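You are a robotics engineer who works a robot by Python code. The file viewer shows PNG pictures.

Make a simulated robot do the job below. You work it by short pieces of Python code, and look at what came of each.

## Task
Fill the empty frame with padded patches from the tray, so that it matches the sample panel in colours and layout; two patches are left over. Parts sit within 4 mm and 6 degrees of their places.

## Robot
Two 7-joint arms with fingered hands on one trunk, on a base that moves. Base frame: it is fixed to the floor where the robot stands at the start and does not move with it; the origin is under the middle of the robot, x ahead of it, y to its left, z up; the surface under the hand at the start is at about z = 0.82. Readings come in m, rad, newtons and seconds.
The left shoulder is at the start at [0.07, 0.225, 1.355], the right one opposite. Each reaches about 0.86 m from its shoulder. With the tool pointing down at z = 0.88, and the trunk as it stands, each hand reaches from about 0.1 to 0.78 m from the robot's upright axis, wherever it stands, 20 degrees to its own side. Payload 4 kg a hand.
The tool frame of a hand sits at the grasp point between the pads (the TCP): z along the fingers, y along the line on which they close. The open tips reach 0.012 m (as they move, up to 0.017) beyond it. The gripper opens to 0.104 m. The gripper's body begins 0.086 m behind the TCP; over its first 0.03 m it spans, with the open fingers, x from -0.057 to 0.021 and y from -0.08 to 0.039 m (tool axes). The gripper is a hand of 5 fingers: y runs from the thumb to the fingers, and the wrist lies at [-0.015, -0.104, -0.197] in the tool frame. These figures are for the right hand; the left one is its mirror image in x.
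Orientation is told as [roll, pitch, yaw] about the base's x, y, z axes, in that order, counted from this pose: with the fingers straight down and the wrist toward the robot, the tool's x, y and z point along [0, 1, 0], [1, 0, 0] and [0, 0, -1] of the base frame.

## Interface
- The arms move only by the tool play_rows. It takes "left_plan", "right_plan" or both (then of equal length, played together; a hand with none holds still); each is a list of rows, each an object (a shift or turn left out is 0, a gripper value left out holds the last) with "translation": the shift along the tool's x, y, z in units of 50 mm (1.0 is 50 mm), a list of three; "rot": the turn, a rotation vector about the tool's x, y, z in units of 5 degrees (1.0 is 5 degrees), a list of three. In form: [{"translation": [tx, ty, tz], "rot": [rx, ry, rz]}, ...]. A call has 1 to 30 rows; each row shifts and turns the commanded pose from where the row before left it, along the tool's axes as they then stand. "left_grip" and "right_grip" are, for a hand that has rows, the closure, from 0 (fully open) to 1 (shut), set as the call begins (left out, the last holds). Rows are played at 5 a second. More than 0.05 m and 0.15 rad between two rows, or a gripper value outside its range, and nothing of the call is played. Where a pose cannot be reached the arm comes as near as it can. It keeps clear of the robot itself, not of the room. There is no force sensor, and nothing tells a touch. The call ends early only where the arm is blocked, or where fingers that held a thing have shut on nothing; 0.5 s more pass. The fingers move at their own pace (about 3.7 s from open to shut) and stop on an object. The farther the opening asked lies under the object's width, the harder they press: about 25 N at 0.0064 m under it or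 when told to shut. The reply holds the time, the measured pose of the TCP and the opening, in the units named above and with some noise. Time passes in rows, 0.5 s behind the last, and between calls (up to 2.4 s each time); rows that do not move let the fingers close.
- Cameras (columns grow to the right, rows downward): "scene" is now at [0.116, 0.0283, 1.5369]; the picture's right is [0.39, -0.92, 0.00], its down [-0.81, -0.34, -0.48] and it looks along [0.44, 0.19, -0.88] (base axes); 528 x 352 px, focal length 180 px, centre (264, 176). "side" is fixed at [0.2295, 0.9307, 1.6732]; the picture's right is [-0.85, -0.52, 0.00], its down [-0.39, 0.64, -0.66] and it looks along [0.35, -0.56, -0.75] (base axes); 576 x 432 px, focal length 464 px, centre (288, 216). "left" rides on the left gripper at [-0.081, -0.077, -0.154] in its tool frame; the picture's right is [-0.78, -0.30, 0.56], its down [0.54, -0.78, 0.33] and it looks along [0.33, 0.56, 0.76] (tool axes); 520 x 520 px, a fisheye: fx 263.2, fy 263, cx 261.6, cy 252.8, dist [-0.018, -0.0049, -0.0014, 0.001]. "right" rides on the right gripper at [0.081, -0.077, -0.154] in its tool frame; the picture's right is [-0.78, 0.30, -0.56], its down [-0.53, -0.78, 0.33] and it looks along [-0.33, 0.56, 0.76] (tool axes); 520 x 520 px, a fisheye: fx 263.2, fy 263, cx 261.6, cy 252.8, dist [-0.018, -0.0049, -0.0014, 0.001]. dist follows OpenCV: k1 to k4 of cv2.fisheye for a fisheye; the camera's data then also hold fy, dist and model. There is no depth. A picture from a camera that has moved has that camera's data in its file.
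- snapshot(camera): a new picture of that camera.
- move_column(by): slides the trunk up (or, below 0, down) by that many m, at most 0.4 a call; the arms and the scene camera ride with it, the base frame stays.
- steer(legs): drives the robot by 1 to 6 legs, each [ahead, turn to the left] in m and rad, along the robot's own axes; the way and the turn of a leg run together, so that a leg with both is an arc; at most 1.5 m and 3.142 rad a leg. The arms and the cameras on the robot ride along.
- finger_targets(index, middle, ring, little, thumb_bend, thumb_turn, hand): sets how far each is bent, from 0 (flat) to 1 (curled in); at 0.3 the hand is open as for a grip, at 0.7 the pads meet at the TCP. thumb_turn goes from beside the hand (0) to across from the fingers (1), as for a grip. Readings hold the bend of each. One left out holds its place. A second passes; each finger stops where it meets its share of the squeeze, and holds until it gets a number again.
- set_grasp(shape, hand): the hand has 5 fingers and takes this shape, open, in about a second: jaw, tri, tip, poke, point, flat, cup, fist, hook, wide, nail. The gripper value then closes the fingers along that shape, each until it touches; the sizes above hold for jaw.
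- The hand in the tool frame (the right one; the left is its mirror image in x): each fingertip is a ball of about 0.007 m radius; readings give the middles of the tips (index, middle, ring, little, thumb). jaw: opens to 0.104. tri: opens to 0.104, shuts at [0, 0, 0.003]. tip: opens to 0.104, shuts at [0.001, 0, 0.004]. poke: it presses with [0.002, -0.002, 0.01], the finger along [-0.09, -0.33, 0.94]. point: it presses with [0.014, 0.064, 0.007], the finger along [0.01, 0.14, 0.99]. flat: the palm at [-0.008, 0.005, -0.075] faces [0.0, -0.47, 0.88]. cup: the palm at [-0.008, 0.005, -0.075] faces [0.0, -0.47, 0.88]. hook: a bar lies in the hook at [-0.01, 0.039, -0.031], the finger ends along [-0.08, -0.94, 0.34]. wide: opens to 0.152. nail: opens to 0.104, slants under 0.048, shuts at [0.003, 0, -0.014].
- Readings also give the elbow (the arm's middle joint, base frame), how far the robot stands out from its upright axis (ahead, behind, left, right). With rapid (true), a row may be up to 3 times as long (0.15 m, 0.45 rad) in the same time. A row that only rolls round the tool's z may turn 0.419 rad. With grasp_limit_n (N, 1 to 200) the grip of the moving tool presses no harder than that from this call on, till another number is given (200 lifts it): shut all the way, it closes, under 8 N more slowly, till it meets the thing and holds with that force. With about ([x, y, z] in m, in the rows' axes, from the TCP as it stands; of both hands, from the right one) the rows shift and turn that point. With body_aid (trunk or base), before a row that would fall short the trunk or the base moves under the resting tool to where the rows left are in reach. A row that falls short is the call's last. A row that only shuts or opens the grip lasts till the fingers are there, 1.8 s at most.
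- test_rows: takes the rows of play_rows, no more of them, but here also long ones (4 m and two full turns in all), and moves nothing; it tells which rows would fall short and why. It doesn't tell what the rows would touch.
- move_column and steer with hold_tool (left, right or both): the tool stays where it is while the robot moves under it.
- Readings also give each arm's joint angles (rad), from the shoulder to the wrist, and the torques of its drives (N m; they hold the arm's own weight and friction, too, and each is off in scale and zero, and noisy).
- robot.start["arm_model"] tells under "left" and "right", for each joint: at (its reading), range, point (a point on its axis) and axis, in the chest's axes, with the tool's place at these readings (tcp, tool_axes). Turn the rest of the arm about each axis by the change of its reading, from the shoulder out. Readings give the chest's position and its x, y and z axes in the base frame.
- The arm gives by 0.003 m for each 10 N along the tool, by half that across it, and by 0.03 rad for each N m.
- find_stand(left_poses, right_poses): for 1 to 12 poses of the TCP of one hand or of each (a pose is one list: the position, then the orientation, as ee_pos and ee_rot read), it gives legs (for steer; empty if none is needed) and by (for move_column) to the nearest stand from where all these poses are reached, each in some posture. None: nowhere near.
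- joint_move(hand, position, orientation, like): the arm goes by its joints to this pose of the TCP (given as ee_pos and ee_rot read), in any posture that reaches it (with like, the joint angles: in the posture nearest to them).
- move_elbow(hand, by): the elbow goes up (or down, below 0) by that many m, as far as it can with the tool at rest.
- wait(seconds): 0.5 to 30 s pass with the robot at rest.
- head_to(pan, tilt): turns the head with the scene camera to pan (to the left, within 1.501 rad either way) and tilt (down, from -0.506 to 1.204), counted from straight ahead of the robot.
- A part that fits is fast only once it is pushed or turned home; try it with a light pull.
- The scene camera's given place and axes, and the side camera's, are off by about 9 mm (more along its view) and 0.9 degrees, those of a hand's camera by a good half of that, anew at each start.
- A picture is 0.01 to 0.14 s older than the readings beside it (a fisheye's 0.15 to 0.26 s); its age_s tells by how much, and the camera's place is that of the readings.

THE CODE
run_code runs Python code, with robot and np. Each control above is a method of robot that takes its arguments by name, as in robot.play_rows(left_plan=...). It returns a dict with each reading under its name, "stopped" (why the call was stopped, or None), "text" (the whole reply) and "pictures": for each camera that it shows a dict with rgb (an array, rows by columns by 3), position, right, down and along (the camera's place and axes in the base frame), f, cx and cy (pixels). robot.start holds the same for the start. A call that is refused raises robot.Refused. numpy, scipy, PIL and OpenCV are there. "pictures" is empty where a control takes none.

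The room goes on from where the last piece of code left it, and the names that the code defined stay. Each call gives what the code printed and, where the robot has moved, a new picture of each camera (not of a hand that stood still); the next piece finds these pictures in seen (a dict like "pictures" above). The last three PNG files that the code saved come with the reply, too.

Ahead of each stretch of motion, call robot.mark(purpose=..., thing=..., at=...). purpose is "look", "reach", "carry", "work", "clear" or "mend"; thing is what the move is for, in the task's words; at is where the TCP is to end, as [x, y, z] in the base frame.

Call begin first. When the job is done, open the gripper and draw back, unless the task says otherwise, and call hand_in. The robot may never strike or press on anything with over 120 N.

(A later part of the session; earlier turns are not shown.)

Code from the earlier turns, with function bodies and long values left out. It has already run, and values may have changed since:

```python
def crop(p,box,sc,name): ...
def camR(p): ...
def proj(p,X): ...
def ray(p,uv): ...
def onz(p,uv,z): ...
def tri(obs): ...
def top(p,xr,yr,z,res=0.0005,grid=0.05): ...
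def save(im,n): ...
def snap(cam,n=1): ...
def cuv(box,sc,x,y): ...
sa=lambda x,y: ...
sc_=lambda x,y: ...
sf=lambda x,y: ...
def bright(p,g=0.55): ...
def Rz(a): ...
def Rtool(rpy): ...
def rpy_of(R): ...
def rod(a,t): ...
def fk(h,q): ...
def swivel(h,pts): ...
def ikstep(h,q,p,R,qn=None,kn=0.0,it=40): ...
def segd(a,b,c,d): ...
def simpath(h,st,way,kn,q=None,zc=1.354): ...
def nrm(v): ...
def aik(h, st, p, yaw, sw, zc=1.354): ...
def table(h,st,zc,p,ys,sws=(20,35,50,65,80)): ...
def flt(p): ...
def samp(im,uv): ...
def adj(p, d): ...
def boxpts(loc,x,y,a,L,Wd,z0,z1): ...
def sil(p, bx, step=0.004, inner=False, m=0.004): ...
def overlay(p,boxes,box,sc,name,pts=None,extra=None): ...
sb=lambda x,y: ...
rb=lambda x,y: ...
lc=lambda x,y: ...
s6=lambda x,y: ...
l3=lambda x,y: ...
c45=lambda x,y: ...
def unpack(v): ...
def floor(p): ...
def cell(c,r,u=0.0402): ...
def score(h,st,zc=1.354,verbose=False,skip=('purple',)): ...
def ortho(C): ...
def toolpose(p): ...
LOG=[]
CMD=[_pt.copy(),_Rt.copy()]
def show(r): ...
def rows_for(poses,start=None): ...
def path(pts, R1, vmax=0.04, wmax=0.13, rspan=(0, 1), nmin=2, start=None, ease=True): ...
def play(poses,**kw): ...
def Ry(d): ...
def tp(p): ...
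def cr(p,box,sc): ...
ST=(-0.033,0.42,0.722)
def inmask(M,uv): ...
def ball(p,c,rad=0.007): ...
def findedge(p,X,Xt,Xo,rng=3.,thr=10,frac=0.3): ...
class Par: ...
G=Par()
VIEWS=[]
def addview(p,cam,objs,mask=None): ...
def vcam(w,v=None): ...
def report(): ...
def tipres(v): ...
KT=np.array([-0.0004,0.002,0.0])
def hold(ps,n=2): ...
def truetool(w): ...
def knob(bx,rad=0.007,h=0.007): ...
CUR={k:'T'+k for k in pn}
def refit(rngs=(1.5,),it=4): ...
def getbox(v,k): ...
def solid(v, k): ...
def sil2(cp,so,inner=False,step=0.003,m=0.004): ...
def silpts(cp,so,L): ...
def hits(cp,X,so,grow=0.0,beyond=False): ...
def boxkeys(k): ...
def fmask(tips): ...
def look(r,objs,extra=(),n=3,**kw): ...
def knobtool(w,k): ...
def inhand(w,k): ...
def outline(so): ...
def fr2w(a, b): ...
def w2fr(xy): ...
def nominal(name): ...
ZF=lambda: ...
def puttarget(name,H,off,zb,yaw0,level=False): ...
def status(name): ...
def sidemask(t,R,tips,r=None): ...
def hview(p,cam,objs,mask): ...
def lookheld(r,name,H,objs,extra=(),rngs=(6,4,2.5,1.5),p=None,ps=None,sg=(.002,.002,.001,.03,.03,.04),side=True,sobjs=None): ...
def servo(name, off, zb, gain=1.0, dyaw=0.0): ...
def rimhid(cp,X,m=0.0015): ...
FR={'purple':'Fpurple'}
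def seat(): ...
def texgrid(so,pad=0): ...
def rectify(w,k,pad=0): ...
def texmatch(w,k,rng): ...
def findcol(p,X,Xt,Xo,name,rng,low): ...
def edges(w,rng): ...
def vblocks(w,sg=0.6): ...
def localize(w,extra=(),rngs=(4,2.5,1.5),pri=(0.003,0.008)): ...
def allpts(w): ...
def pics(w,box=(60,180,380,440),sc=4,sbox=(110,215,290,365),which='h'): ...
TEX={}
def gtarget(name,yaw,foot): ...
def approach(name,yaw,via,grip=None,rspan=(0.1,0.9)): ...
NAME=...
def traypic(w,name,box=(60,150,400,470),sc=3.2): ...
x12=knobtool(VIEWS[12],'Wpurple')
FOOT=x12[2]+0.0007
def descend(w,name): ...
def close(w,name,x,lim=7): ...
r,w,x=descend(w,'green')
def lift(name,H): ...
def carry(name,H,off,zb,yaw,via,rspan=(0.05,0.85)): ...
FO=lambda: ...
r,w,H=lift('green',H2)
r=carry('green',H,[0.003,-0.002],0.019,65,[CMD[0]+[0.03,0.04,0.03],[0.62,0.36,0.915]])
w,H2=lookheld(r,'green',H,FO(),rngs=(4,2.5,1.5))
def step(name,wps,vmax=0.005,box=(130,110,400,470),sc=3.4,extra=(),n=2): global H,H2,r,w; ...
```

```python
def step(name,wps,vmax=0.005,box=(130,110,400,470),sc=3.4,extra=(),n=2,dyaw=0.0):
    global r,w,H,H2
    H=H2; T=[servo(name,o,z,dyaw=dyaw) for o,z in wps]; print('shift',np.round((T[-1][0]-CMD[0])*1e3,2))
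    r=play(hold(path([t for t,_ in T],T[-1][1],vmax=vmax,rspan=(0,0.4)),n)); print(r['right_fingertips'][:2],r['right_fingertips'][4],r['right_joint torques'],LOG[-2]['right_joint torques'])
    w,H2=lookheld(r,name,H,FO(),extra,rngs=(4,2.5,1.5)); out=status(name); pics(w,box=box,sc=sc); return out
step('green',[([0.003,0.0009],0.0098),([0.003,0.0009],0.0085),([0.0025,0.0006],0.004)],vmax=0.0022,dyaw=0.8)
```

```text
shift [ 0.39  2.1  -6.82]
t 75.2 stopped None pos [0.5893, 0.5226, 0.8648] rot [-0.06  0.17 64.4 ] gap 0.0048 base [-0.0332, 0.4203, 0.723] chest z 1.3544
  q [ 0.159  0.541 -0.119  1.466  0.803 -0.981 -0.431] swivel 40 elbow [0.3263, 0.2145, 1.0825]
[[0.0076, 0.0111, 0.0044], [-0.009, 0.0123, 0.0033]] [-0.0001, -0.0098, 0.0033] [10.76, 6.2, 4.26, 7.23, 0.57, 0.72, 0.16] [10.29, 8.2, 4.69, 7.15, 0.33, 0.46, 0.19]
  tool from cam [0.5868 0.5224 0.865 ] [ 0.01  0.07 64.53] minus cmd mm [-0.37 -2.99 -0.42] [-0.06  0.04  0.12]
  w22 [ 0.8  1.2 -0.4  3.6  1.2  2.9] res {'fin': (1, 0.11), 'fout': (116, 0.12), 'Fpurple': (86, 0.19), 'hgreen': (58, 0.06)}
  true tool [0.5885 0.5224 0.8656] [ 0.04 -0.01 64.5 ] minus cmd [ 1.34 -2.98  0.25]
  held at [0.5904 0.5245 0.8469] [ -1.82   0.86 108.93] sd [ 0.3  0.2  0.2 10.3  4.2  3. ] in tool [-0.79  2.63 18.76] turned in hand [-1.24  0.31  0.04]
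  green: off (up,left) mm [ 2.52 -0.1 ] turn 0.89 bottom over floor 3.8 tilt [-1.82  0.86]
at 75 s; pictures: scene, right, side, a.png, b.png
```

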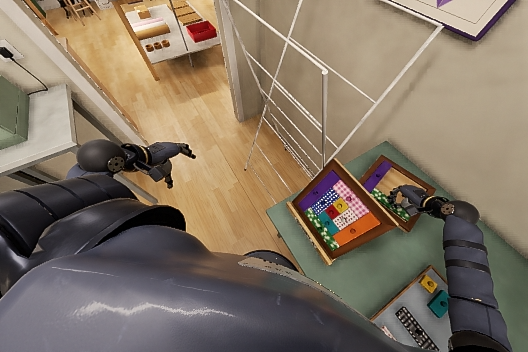

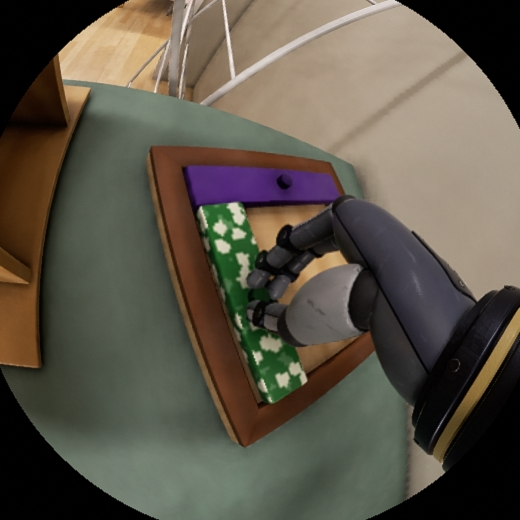

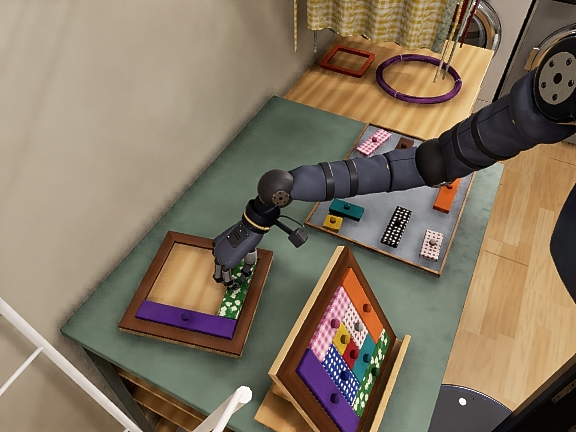

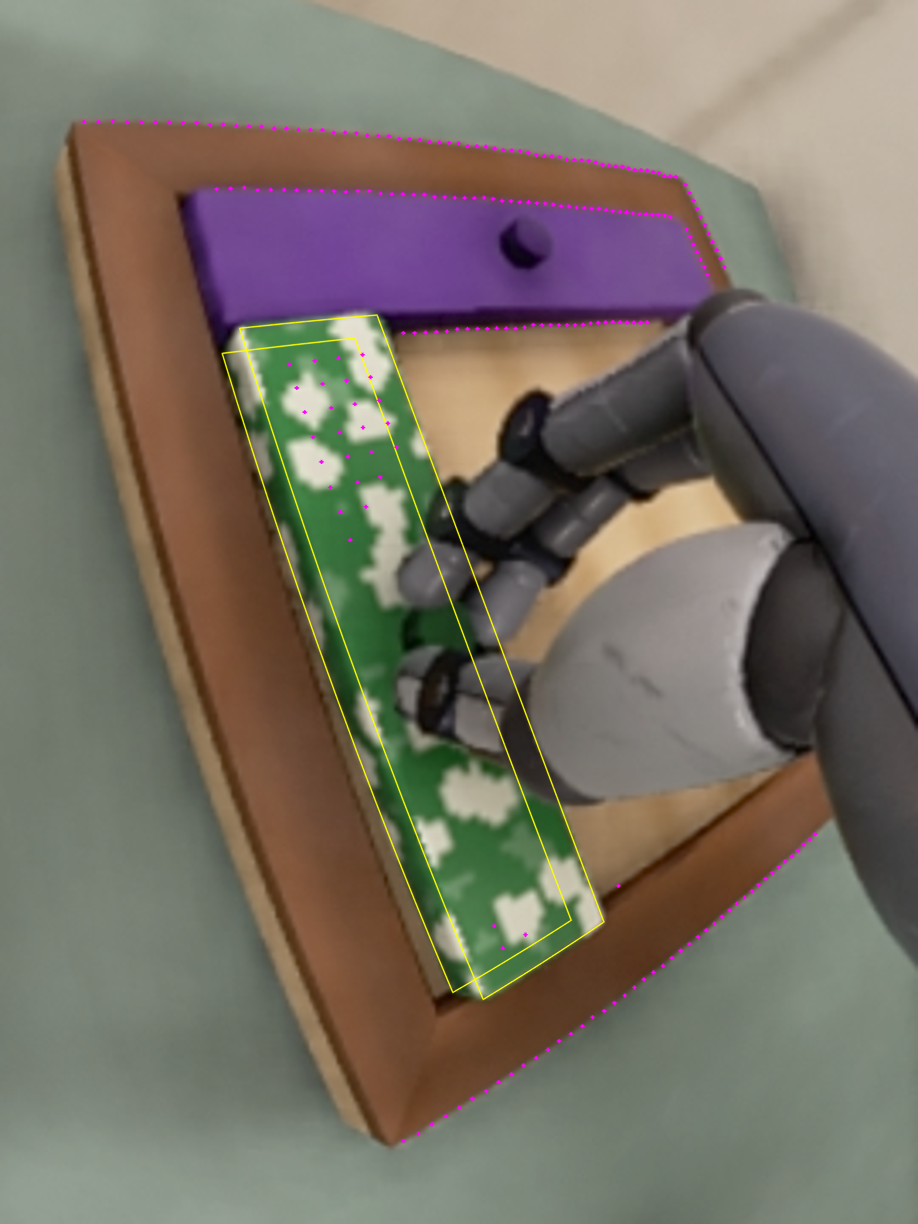

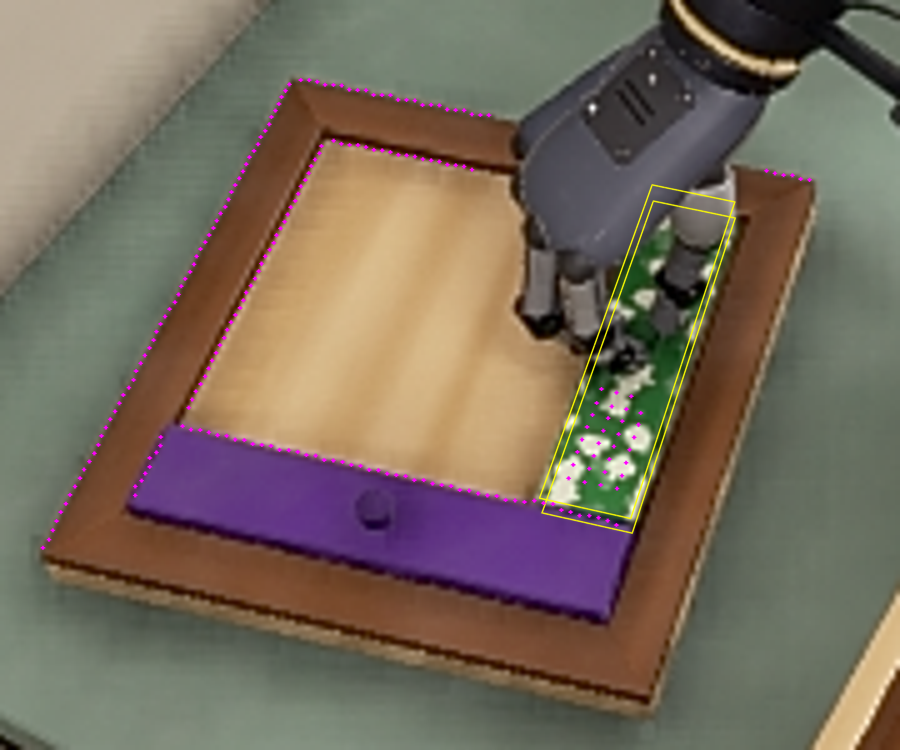

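```python
step('green',[([0.0005,-0.0003],0.0015),([-0.0019,-0.0005],0.0003)],vmax=0.0025)
```

```text
shift [-4.1  -1.72 -3.49]
t 76.3 stopped None pos [0.5852, 0.5233, 0.8627] rot [-0.23  0.11 63.54] gap 0.0048 base [-0.0332, 0.4203, 0.723] chest z 1.3545
  q [ 0.143  0.536 -0.115  1.478  0.785 -0.972 -0.41 ] swivel 40 elbow [0.3232, 0.2127, 1.0769]
[[0.009, 0.0114, 0.0036], [-0.009, 0.0123, 0.0033]] [-0.0001, -0.0098, 0.0033] [8.96, 6.78, 3.0, 6.22, 0.55, -0.1, 0.18] [10.76, 6.2, 4.26, 7.23, 0.57, 0.72, 0.16]
  tool from cam [0.5859 0.523  0.8627] [-0.1   0.11 63.6 ] minus cmd mm [ 2.8  -0.7   0.77] [-0.14 -0.04  0.08]
  w24 [-1.1  2.8 -1.1  4.4  0.2  1.1] res {'fin': (2, 0.08), 'fout': (116, 0.12), 'Fpurple': (88, 0.18), 'hgreen': (58, 0.05)}
  true tool [0.5854 0.5212 0.8622] [-0.04 -0.02 63.71] minus cmd [ 2.33 -2.44  0.26]
  held at [0.5873 0.5236 0.8434] [ -1.42   0.   108.  ] sd [ 0.3  0.2  0.2 10.   4.2  3. ] in tool [-0.58  2.92 18.74] turned in hand [ 0.47 -0.91 -0.16]
  green: off (up,left) mm [-0.71  0.06] turn -0.04 bottom over floor 0.3 tilt [-1.42  0.  ]
at 76 s; pictures: scene, right, side, a.png, b.png
```

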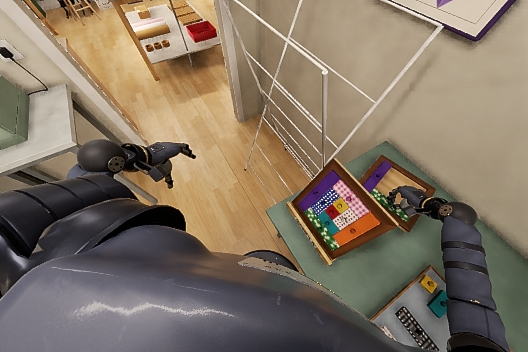

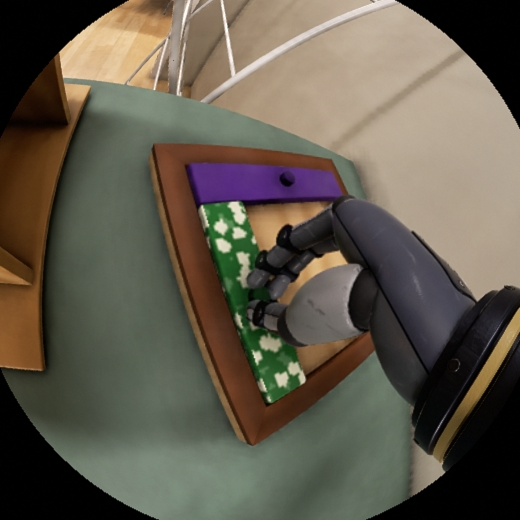

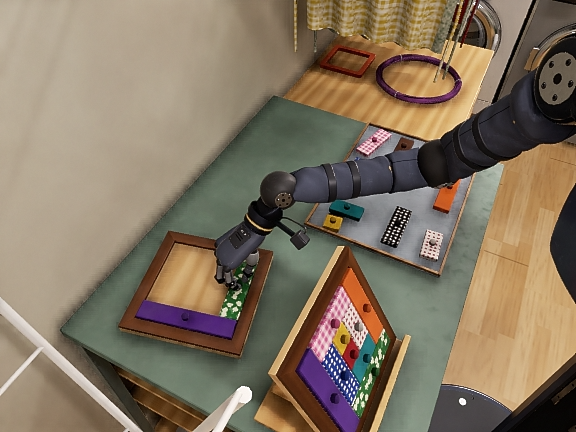

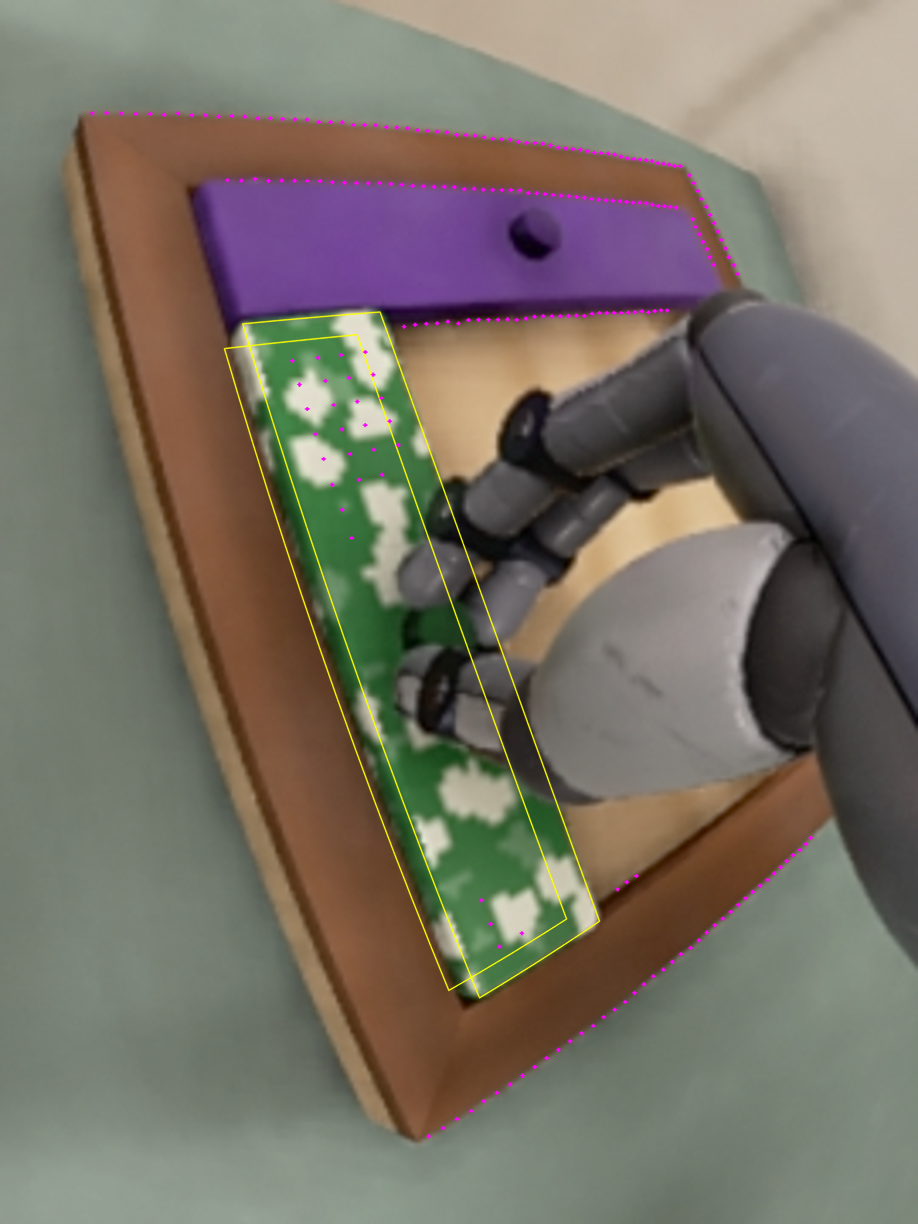

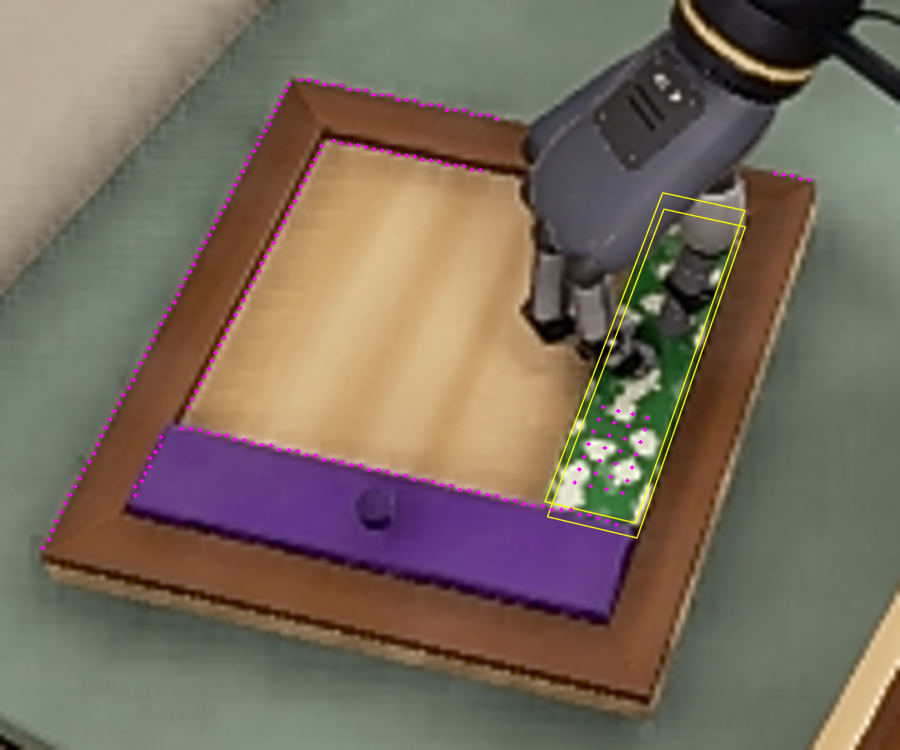

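```python
def release(name,away=(0.02,-0.05,0.05),dyaw=0):
    global r,w
    x=G.val['h'+name]; tg,Rg=CMD[0].copy(),CMD[1].copy()
    robot.mark(purpose='clear',thing=NAME[name],at=(tg+away).tolist())
    r=play([(tg,Rg)],right_grip=0.74); print(r['right_fingertips']); assert r['right_finger_gap']>0.016
    r=play(hold(path([tg+[0,0,0.035],tg+away],Rz(np.radians(dyaw))@Rg,vmax=0.025,rspan=(0.4,1)),1))
    FR[name]='F'+name; G.add(FR[name],[x[0],x[1],x[5]],[0.002,0.002,0.03]); survey()
def survey(box=(90,130,380,480)):
    global w
    for key in FR.values(): G.pri[key]=(G.val[key].copy(),np.array([0.001,0.001,0.02]))
    p=snap('right',3); tp(p); w=hview(p,'right',FO(),fmask(r['right_fingertips'])); w['tips']=r['right_fingertips']; localize(w,rngs=(3,2)); localize(w,FR.values(),rngs=(3,2,1.5))
    ws=hview(snap('side',3),'side',FO(),sidemask(*truetool(w),w['tips'])); w['side']=ws
    for rng in (2,1.3): edges(w,1.5); edges(ws,rng); G.solve(vblocks(w)+vblocks(ws),[w['key'],ws['key']]+list(FR.values()),it=5,c=1.0)
    seat(); pics(w,box=box,sc=3.4,which='')
release('green',away=(0.03,-0.05,0.05))
for k,ys in [('blue',[-45,-35]),('teal',[-40,-30]),('red',[-40,-30,45,55]),('yellow',[55,65]),('white',[-60,-45,-35,110,125,140]),('pink',[5,15,25]),('orange',[-70,-55,-40,100,115])]:
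    print(k,'pick'); table('right',ST,1.354,[*G.val[CUR[k]][:2],0.851],ys,sws=(50,65,75))
for k in ['blue','teal','red','yellow','white','pink','orange']:
    print(k,'put'); table('right',ST,1.354,[*fr2w(*nominal(k)),0.862],[30,45,60,70],sws=(30,40))
```

```text
t 78.0 stopped None pos [0.5844, 0.5227, 0.8617] rot [-0.06  0.23 63.66] gap 0.0267 base [-0.0333, 0.4203, 0.723] chest z 1.3545
  q [ 0.143  0.536 -0.115  1.478  0.785 -0.972 -0.41 ] swivel 40 elbow [0.3232, 0.2127, 1.0769]
[[0.0091, 0.0205, 0.0042], [-0.0087, 0.0203, 0.0038], [-0.0254, -0.0075, -0.0568], [-0.0374, -0.0096, -0.0617], [0.0001, -0.0227, 0.0025]]
t 79.4 stopped None pos [0.6126, 0.474, 0.9123] rot [-0.06  0.11 63.66] gap 0.0266 base [-0.0333, 0.4203, 0.723] chest z 1.3545
  q [ 0.113  0.668 -0.021  1.548  0.93  -1.063 -0.443] swivel 46 elbow [0.3397, 0.1768, 1.105]
  tool from cam [0.6127 0.4734 0.9126] [ 0.07  0.14 63.75] minus cmd mm [-0.44 -0.32  0.68] [-0.1   0.13  0.22]
  w26 [-3.  -1.4  1.9  1.6  3.6  0.3] res {'fin': (9, 0.1), 'fout': (103, 0.14), 'Fpurple': (96, 0.2), 'Fgreen': (138, 0.04)}
  w26 [-2.5 -2.7  2.1 -1.5  2.8  0.5] res {'fin': (9, 0.08), 'fout': (103, 0.08), 'Fpurple': (96, 0.09), 'Fgreen': (138, 0.03)}
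  seat purple [0.25 0.31] turn 0.01
  seat green [-0.34  0.48] turn -0.04
blue pick
   yaw -45 L 0.447 0.62 j1 q6-1.1 cl0.33 | 0.49 j1 q6-1.1 cl0.33 | 0.41 j1 q6-1.1 cl0.33
   yaw -35 L 0.446 0.60 j1 q6-1.0 cl0.34 | 0.47 j1 q6-1.0 cl0.34 | 0.39 j1 q6-1.0 cl0.34
teal pick
   yaw -40 L 0.391 0.56 j4 q6-1.3 cl0.21 | 0.52 j1 q6-1.3 cl0.21 | 0.48 j1 q6-1.3 cl0.21
   yaw -30 L 0.388 0.55 j4 q6-1.2 cl0.23 | 0.47 j1 q6-1.2 cl0.23 | 0.43 j1 q6-1.2 cl0.23
red pick
   yaw -40 L 0.482 0.37 j2 q6-0.9 cl0.49 | 0.34 j1 q6-0.7 cl0.53 | 0.22 j1 q6-0.6 cl0.54
   yaw -30 L 0.494 0.39 j2 q6-0.9 cl0.50 | 0.33 j1 q6-0.7 cl0.53 | 0.22 j1 q6-0.6 cl0.55
   yaw 45 L 0.600 0.43 j1 q6-1.5 cl0.51 | 0.32 j1 q6-1.4 cl0.53 | 0.24 j1 q6-1.4 cl0.55
   yaw 55 L 0.610 0.38 j6 q6-1.6 cl0.51 | 0.33 j1 q6-1.5 cl0.53 | 0.26 j1 q6-1.5 cl0.54
yellow pick
   yaw 55 L 0.442 0.64 j1 q6-1.1 cl0.31 | 0.52 j1 q6-0.9 cl0.31 | 0.45 j1 q6-0.7 cl0.31
   yaw 65 L 0.456 0.67 j1 q6-1.1 cl0.32 | 0.55 j1 q6-1.0 cl0.32 | 0.48 j1 q6-0.8 cl0.32
white pick
   yaw -60 L 0.310 0.19 j1 q6-1.3 cl0.27 | 0.15 j1 q6-1.5 cl0.27 | 0.15 j1 q6-1.5 cl0.27
   yaw -45 L 0.310 -0.13 j2 q6-0.9 cl0.30 | 0.07 j2 q6-1.0 cl0.30 | 0.12 j1 q6-1.1 cl0.30
   yaw -35 L 0.311 -0.34 j2 q6-0.7 cl0.32 | -0.16 j2 q6-0.7 cl0.32 | -0.03 j2 q6-0.8 cl0.32
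   yaw 110 L 0.397 0.19 j6 q6-1.8 cl0.37 | 0.33 j1 q6-1.6 cl0.37 | 0.24 j1 q6-1.5 cl0.37
   yaw 125 L 0.400 0.11 j6 q6-1.9 cl0.35 | 0.31 j6 q6-1.7 cl0.35 | 0.26 j1 q6-1.6 cl0.35
   yaw 140 L 0.399 0.04 j6 q6-2.0 cl0.33 | 0.23 j6 q6-1.8 cl0.33 | 0.28 j1 q6-1.6 cl0.33
pink pick
   yaw 5 L 0.566 0.61 j1 q6-0.9 cl0.46 | 0.47 j1 q6-0.8 cl0.49 | 0.38 j1 q6-0.7 cl0.51
   yaw 15 L 0.580 0.62 j1 q6-1.0 cl0.46 | 0.49 j1 q6-0.9 cl0.49 | 0.41 j1 q6-0.8 cl0.50
   yaw 25 L 0.596 0.64 j1 q6-1.1 cl0.46 | 0.52 j1 q6-1.0 cl0.48 | 0.44 j1 q6-0.9 cl0.50
orange pick
   yaw -70 L 0.378 0.13 j2 q6-1.1 cl0.40 | 0.24 j2 q6-1.1 cl0.40 | 0.21 j1 q6-1.1 cl0.40
   yaw -55 L 0.383 0.08 j2 q6-0.9 cl0.42 | 0.17 j2 q6-0.9 cl0.43 | 0.22 j1 q6-0.9 cl0.43
   yaw -40 L 0.393 0.07 j2 q6-0.9 cl0.44 | 0.14 j2 q6-0.8 cl0.45 | 0.20 j2 q6-0.7 cl0.45
   yaw 100 L 0.530 0.08 j6 q6-1.9 cl0.48 | 0.24 j6 q6-1.8 cl0.52 | 0.27 j1 q6-1.7 cl0.53
   yaw 115 L 0.530 0.01 j6 q6-2.0 cl0.48 | 0.16 j6 q6-1.9 cl0.51 | 0.26 j6 q6-1.7 cl0.52
blue put
   yaw 30 L 0.549 0.76 j2 q6-1.0 cl0.07 | 0.85 j2 q6-0.9 cl0.08
   yaw 45 L 0.555 0.78 j2 q6-0.9 cl0.08 | 0.87 j2 q6-0.9 cl0.10
   yaw 60 L 0.568 0.79 j2 q6-0.9 cl0.10 | 0.88 j2 q6-0.9 cl0.11
   yaw 70 L 0.580 0.80 j2 q6-1.0 cl0.11 | 0.88 j2 q6-0.9 cl0.12
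teal put
   yaw 30 L 0.508 0.81 j2 q6-1.0 cl0.09 | 0.91 j2 q6-1.0 cl0.10
   yaw 45 L 0.516 0.82 j2 q6-1.0 cl0.11 | 0.93 j2 q6-0.9 cl0.12
   yaw 60 L 0.531 0.84 j2 q6-1.0 cl0.13 | 0.94 j2 q6-0.9 cl0.14
   yaw 70 L 0.544 0.85 j2 q6-1.1 cl0.14 | 0.95 j2 q6-1.0 cl0.15
red put
   yaw 30 L 0.543 0.79 j2 q6-1.0 cl0.09 | 0.89 j2 q6-0.9 cl0.10
   yaw 45 L 0.551 0.81 j2 q6-0.9 cl0.11 | 0.91 j2 q6-0.9 cl0.12
   yaw 60 L 0.565 0.83 j2 q6-0.9 cl0.12 | 0.92 j2 q6-0.9 cl0.13
   yaw 70 L 0.578 0.84 j2 q6-1.0 cl0.13 | 0.92 j2 q6-0.9 cl0.14
yellow put
   yaw 30 L 0.576 0.78 j2 q6-0.9 cl0.10 | 0.86 j2 q6-0.8 cl0.11
   yaw 45 L 0.585 0.81 j2 q6-0.8 cl0.11 | 0.88 j2 q6-0.8 cl0.13
   yaw 60 L 0.600 0.81 j4 q6-0.9 cl0.13 | 0.81 j4 q6-0.8 cl0.14
   yaw 70 L 0.613 0.69 j4 q6-0.9 cl0.13 | 0.69 j4 q6-0.9 cl0.15
white put
   yaw 30 L 0.556 0.83 j2 q6-0.9 cl0.12 | 0.92 j2 q6-0.9 cl0.13
   yaw 45 L 0.566 0.85 j2 q6-0.9 cl0.13 | 0.93 j2 q6-0.8 cl0.15
   yaw 60 L 0.582 0.87 j2 q6-0.9 cl0.15 | 0.94 j2 q6-0.9 cl0.16
   yaw 70 L 0.595 0.85 j4 q6-1.0 cl0.15 | 0.85 j4 q6-0.9 cl0.17
pink put
   yaw 30 L 0.611 0.71 j4 q6-0.8 cl0.11 | 0.71 j4 q6-0.7 cl0.12
   yaw 45 L 0.619 0.61 j4 q6-0.7 cl0.12 | 0.61 j4 q6-0.7 cl0.13
   yaw 60 L 0.635 0.38 j4 q6-0.8 cl0.14 | 0.38 j4 q6-0.7 cl0.15
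   yaw 70 L 0.648 0.09 j4 q6-0.8 cl0.16 | 0.09 j4 q6-0.8 cl0.16
orange put
   yaw 30 L 0.555 0.86 j2 q6-0.9 cl0.14 | 0.95 j2 q6-0.9 cl0.15
   yaw 45 L 0.567 0.88 j2 q6-0.9 cl0.16 | 0.97 j2 q6-0.9 cl0.17
   yaw 60 L 0.585 0.90 j2 q6-1.0 cl0.17 | 0.94 j4 q6-0.9 cl0.18
   yaw 70 L 0.599 0.82 j4 q6-1.0 cl0.18 | 0.82 j4 q6-1.0 cl0.19
at 79 s; pictures: scene, right, side, a.png, b.png
```

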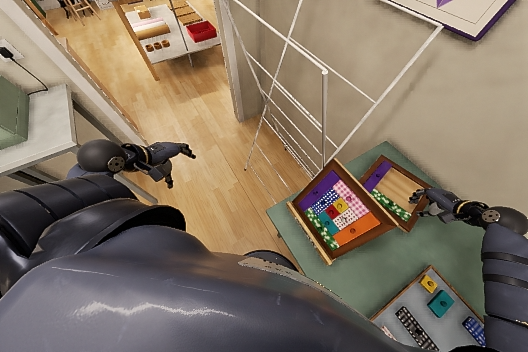

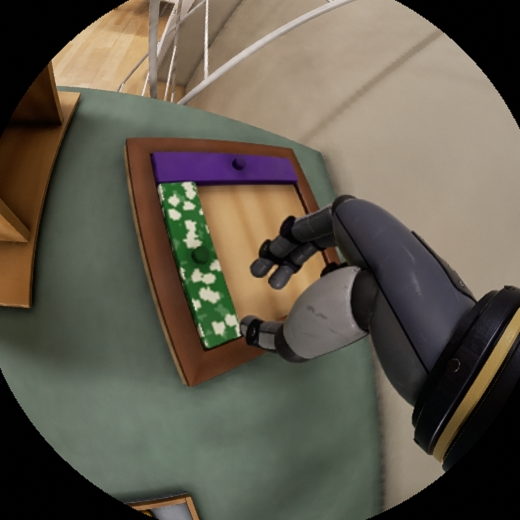

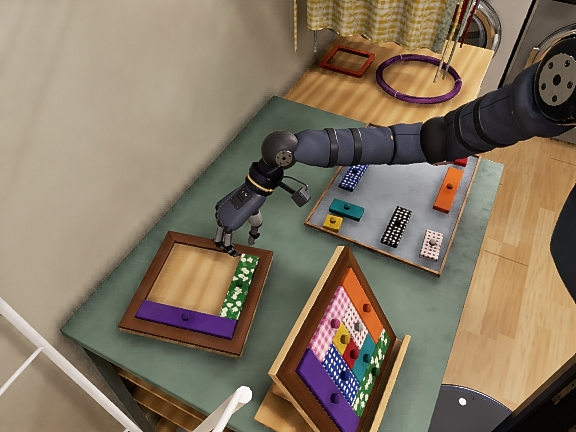

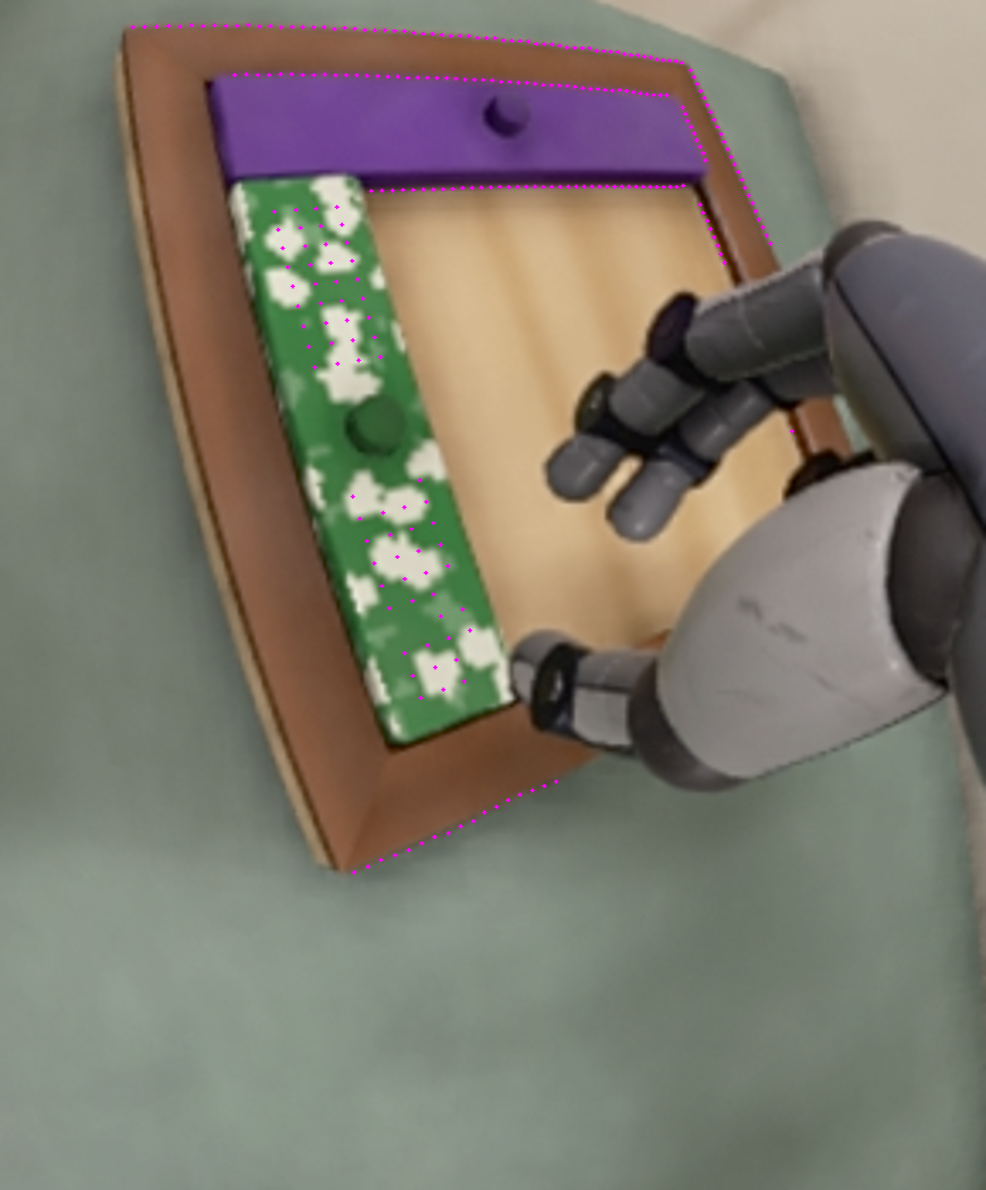

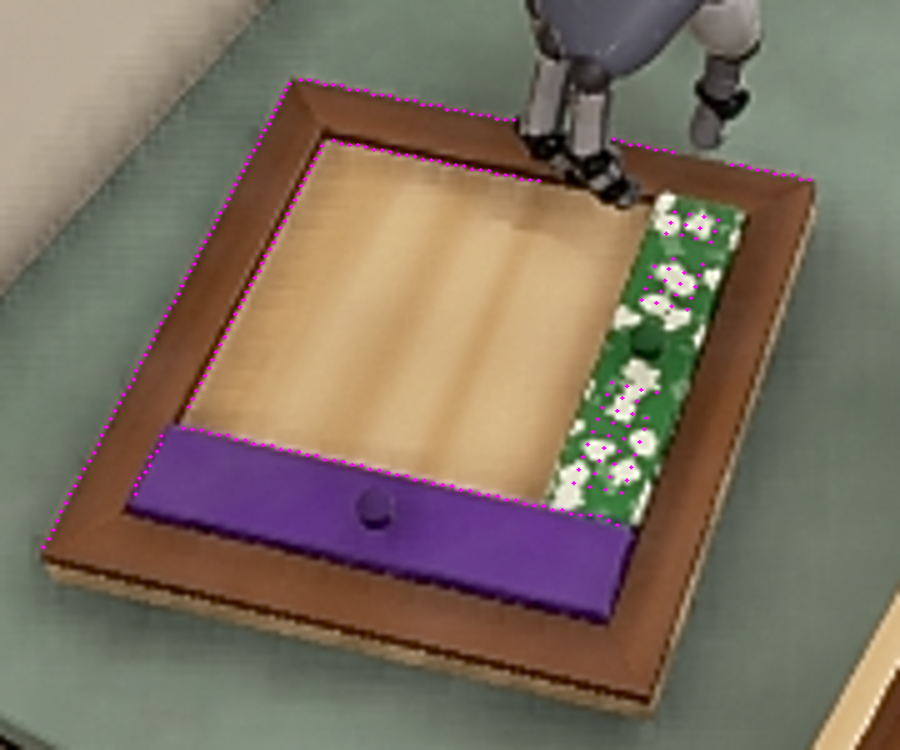

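```python
def nobs(w,k):
    for (keys,f),o in zip(vblocks(w),w['obs']+w['tobs']):
        if o[0]==k: x=f(G.val); return int((np.abs(x)<1).sum())
def pick(name,yaw,via,minobs=25,rspan=(0.1,0.9)):
    global r,w,H,H2
    r=approach(name,yaw,via,rspan=rspan); w=look(r,CUR.values(),n=2); traypic(w,name); assert nobs(w,CUR[name])>=minobs,'patch not where expected'
    grip(name,minobs)
def grip(name,minobs=25):
    global r,w,H,H2
    r,w,x=descend(w,name); traypic(w,name)
    assert nobs(w,CUR[name])>=minobs*0.7 and np.linalg.norm(x[:2]-KT[:2])<0.002 and abs(x[2]-FOOT)<0.002,'not centred'
    r=close(w,name,x); H=inhand(w,CUR[name]); del CUR[name]
    w,H2=lookheld(r,name,H,CUR.values(),side=False,rngs=(5,3,1.5),sg=(.003,.003,.0003,.005,.005,.08),p=snap('right',2)); pics(w,box=(130,200,350,400),sc=4.5)
    f=np.array(r['right_fingertips']); assert abs(f[0,1]-f[1,1])<0.005 and 0.017<f[:2,1].mean()-f[4,1]<0.028,'grip uneven'
KT=np.array([-0.0003,0.0025,0.0])
pick('blue',-35,[[0.62,0.3,0.915]])
```

```text
t 84.2 stopped None pos [0.5381, 0.079, 0.8668] rot [ -0.17   0.   -34.84] gap 0.0266 base [-0.0333, 0.4203, 0.723] chest z 1.3548
  q [-0.436  0.223  0.885  1.77   0.103 -1.098  0.637] swivel 38 elbow [0.1314, 0.1542, 1.0604]
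  tool from cam [0.5376 0.078  0.866 ] [ -0.25  -0.03 -34.76] minus cmd mm [ 1.59 -1.54  0.47] [-0.22  0.12  0.24]
  v17 [ 1.4  0.1 -0.9  2.3 -1.9 -1.1] res {'Torange': (75, 0.27), 'Tyellow': (15, 0.17), 'Tred': (35, 0.11), 'Tteal': (55, 0.17), 'Tbrown': (11, 0.39), 'Tblack': (25, 0.52), 'Tblue': (48, 0.05)}
  true tool [0.5375 0.0776 0.8674] [ -0.16  -0.05 -34.61] minus cmd [ 1.44 -1.93  1.86]
  knob foot in tool mm [ 0.52  0.19 26.86]
t 85.3 stopped None pos [0.5371, 0.0806, 0.8504] rot [ -0.17  -0.11 -34.84] gap 0.0267 base [-0.0333, 0.4203, 0.723] chest z 1.3548
  q [-0.428  0.208  0.873  1.735  0.082 -1.054  0.641] swivel 37 elbow [0.1313, 0.1531, 1.0597]
[-0.32, 7.66, 3.47, 5.94, -0.09, 0.13, 0.08] [-0.73, 8.15, 3.88, 6.95, -0.39, 0.46, 0.12]
  tool from cam [0.5349 0.0795 0.8524] [ -0.23  -0.17 -34.74] minus cmd mm [ 0.32 -1.97  2.47] [-0.29 -0.01  0.26]
  v18 [ 0.6 -0.5  0.7 -0.2 -3.6 -1.4] res {'Torange': (75, 0.48), 'Tyellow': (12, 0.16), 'Tred': (21, 0.13), 'Tteal': (56, 0.31), 'Tbrown': (5, 0.1), 'Tblack': (24, 0.5), 'Tblue': (44, 0.04)}
  true tool [0.5355 0.0791 0.852 ] [ -0.12  -0.03 -34.62] minus cmd [ 0.95 -2.36  2.05]
  knob foot in tool mm [ 0.33  2.66 11.52]
t 87.0 stopped None pos [0.5374, 0.0804, 0.8506] rot [ -0.06  -0.11 -34.84] gap 0.0081 base [-0.0333, 0.4203, 0.723] chest z 1.3548
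  q [-0.428  0.209  0.873  1.735  0.084 -1.054  0.641] swivel 37 elbow [0.1353, 0.1569, 1.0599]
[[0.0085, 0.0073, 0.0041], [-0.0081, 0.0066, 0.0037], [-0.0247, -0.0078, -0.0608], [-0.0366, -0.0083, -0.0667], [-0.0003, -0.0145, 0.0021]] [0.69, 0.7, 0.99, 0.99, 0.64, 1.0]
  tool from cam [0.5351 0.0793 0.8527] [ -0.2   -0.16 -34.73] minus cmd mm [ 0.57 -2.17  2.71] [-0.26 -0.01  0.27]
  w28 [ 0.4 -0.9  1.  -5.8 -4.3 -2. ] res {'Torange': (77, 1.17), 'Tyellow': (12, 0.13), 'Tred': (19, 0.5), 'Tteal': (56, 0.24), 'Tbrown': (5, 0.16), 'Tblack': (24, 0.41), 'hblue': (40, 0.05)}
  true tool [0.5353 0.0791 0.8518] [ -0.17   0.27 -34.75] minus cmd [ 0.74 -2.38  1.85]
  held at [0.5344 0.0802 0.834 ] [-0.01  0.09 93.38] sd [0.2 0.2 0.3 4.8 4.8 4.2] in tool [ 0.49 -1.32 17.84] turned in hand [-0.27  0.24 -0.12]
at 87 s; pictures: scene, right, side, a.png
```

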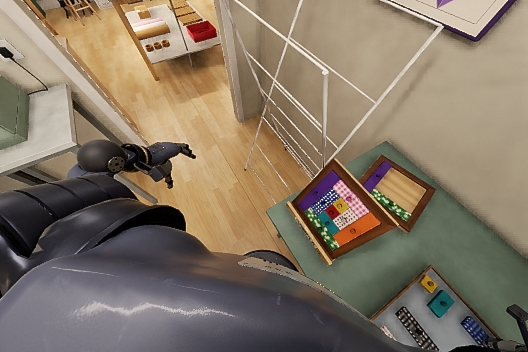

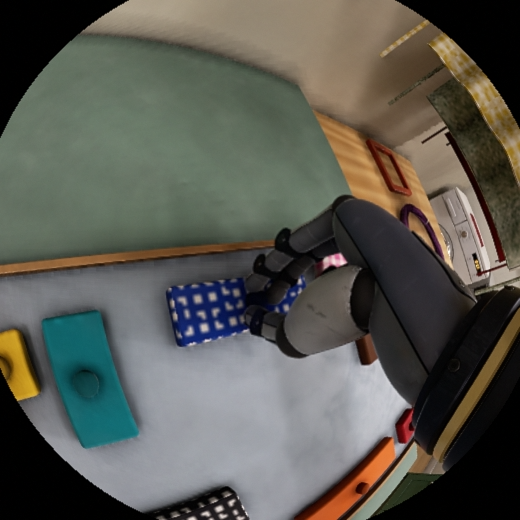

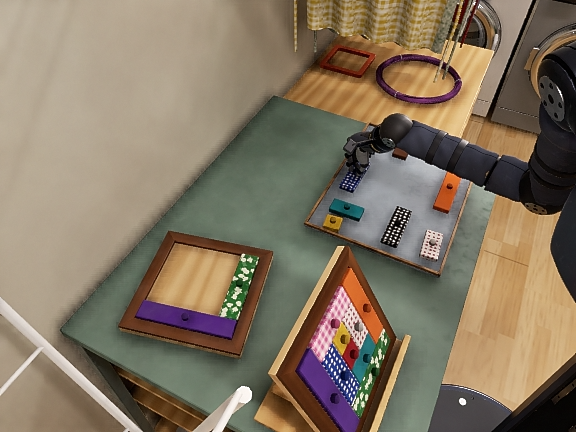

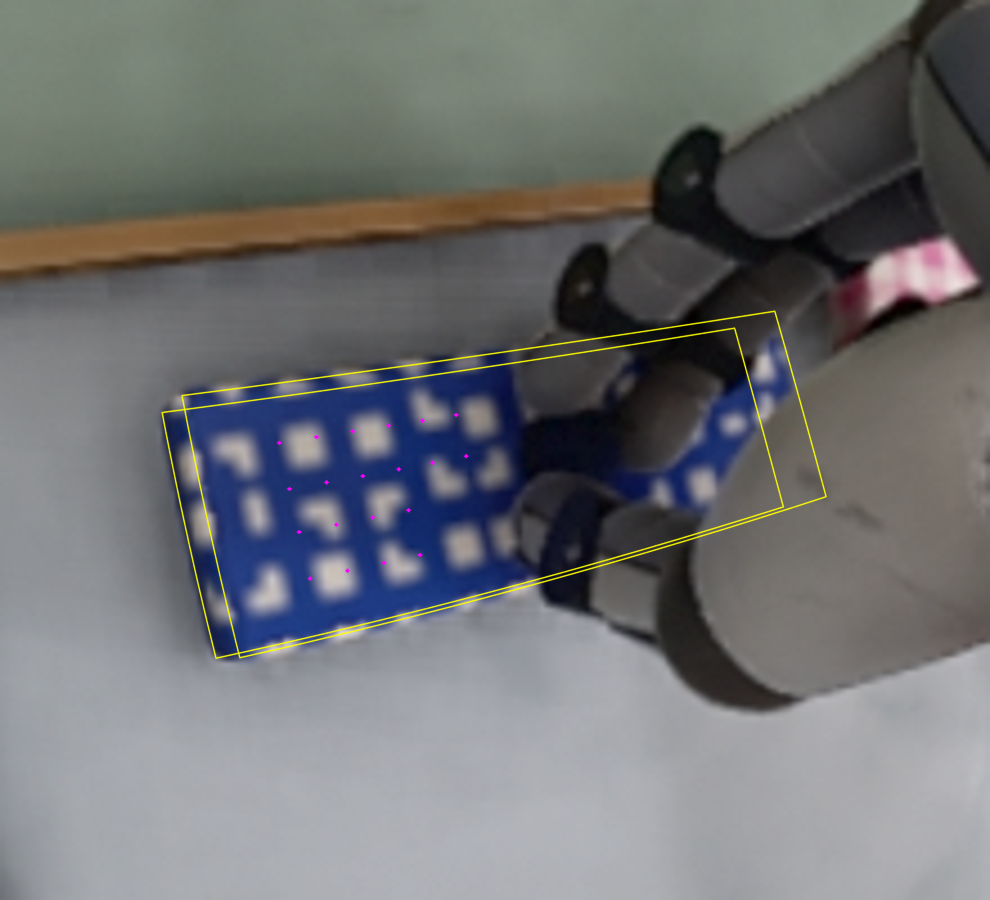

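```python
r,w,H=lift('blue',H2)
r=carry('blue',H,[0.005,-0.005],0.019,69,[CMD[0]+[0.03,0.05,0.03],[0.68,0.42,0.915]])
w,H2=lookheld(r,'blue',H,FO(),rngs=(4,2.5,1.5)); status('blue'); pics(w,box=(80,170,380,450),sc=3.4)
```

```text
t 88.2 stopped None pos [0.5357, 0.0814, 0.8811] rot [ -0.17   0.   -34.84] gap 0.0065 base [-0.0333, 0.4203, 0.723] chest z 1.3548
  q [-0.445  0.222  0.897  1.819  0.112 -1.14   0.632] swivel 37 elbow [0.1332, 0.1482, 1.0634]
[[0.0085, 0.0073, 0.0041], [-0.0078, 0.0065, 0.0023], [-0.0253, -0.0036, -0.0652], [-0.0369, -0.0054, -0.0695], [0.0004, -0.0139, 0.0029]]
  tool from cam [0.5336 0.0801 0.8796] [ -0.22   0.02 -34.79] minus cmd mm [-0.98 -1.35 -0.41] [-0.17  0.14  0.21]
  w29 [-0.1  0.6  1.3  6.1  0.   0.7] res {'Torange': (80, 0.23), 'Tyellow': (18, 0.16), 'Tred': (36, 0.17), 'Tteal': (56, 0.2), 'Tbrown': (12, 0.21), 'Tblack': (31, 0.58), 'hblue': (38, 0.05)}
  true tool [0.5345 0.0794 0.8785] [ -0.09  -0.26 -34.63] minus cmd [-0.1  -2.11 -1.43]
  held at [0.5334 0.081  0.8606] [ 0.17 -0.21 93.31] sd [ 0.3  0.5  0.6 16.2 15.2  4.9] in tool [ 0.76 -1.91 17.93] turned in hand [ 0.65 -0.58 -0.18]
put [0.65310969 0.60393173 0.88002035] [ 0.          0.         70.09980639]
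t 93.3 stopped None pos [0.6546, 0.6037, 0.879] rot [-0.11  0.11 70.3 ] gap 0.0065 base [-0.0333, 0.4203, 0.723] chest z 1.3551
  q [ 0.548  0.429 -0.229  1.016  0.866 -0.988 -0.672] swivel 32 elbow [0.3891, 0.312, 1.1106]
[[0.0085, 0.0073, 0.0041], [-0.0078, 0.0065, 0.0023], [-0.0253, -0.0036, -0.0652], [-0.0369, -0.0054, -0.0695], [0.0004, -0.0139, 0.0029]]
  tool from cam [0.6545 0.603  0.8789] [-0.22 -0.07 70.32] minus cmd mm [ 1.42 -0.88 -1.13] [-0.   -0.23  0.22]
  w30 [ 0.4  0.6 -1.2 -0.3  0.5  0. ] res {'fin': (52, 0.18), 'fout': (190, 0.18), 'Fpurple': (42, 0.08), 'Fgreen': (140, 0.09), 'hblue': (38, 0.02)}
  true tool [0.6545 0.602  0.8798] [-0.25 -0.07 70.31] minus cmd [ 1.36 -1.9  -0.2 ]
  held at [0.6537 0.6008 0.861 ] [   0.06    0.19 -161.78] sd [ 0.2  0.2  0.4 14.6 10.9  4.6] in tool [ 0.44 -1.44 18.82] turned in hand [-0.36  0.4  -0.03]
  blue: off (up,left) mm [ 6.32 -7.09] turn 0.17 bottom over floor 17.9 tilt [0.06 0.19]
at 93 s; pictures: scene, right, side, a.png, b.png
```

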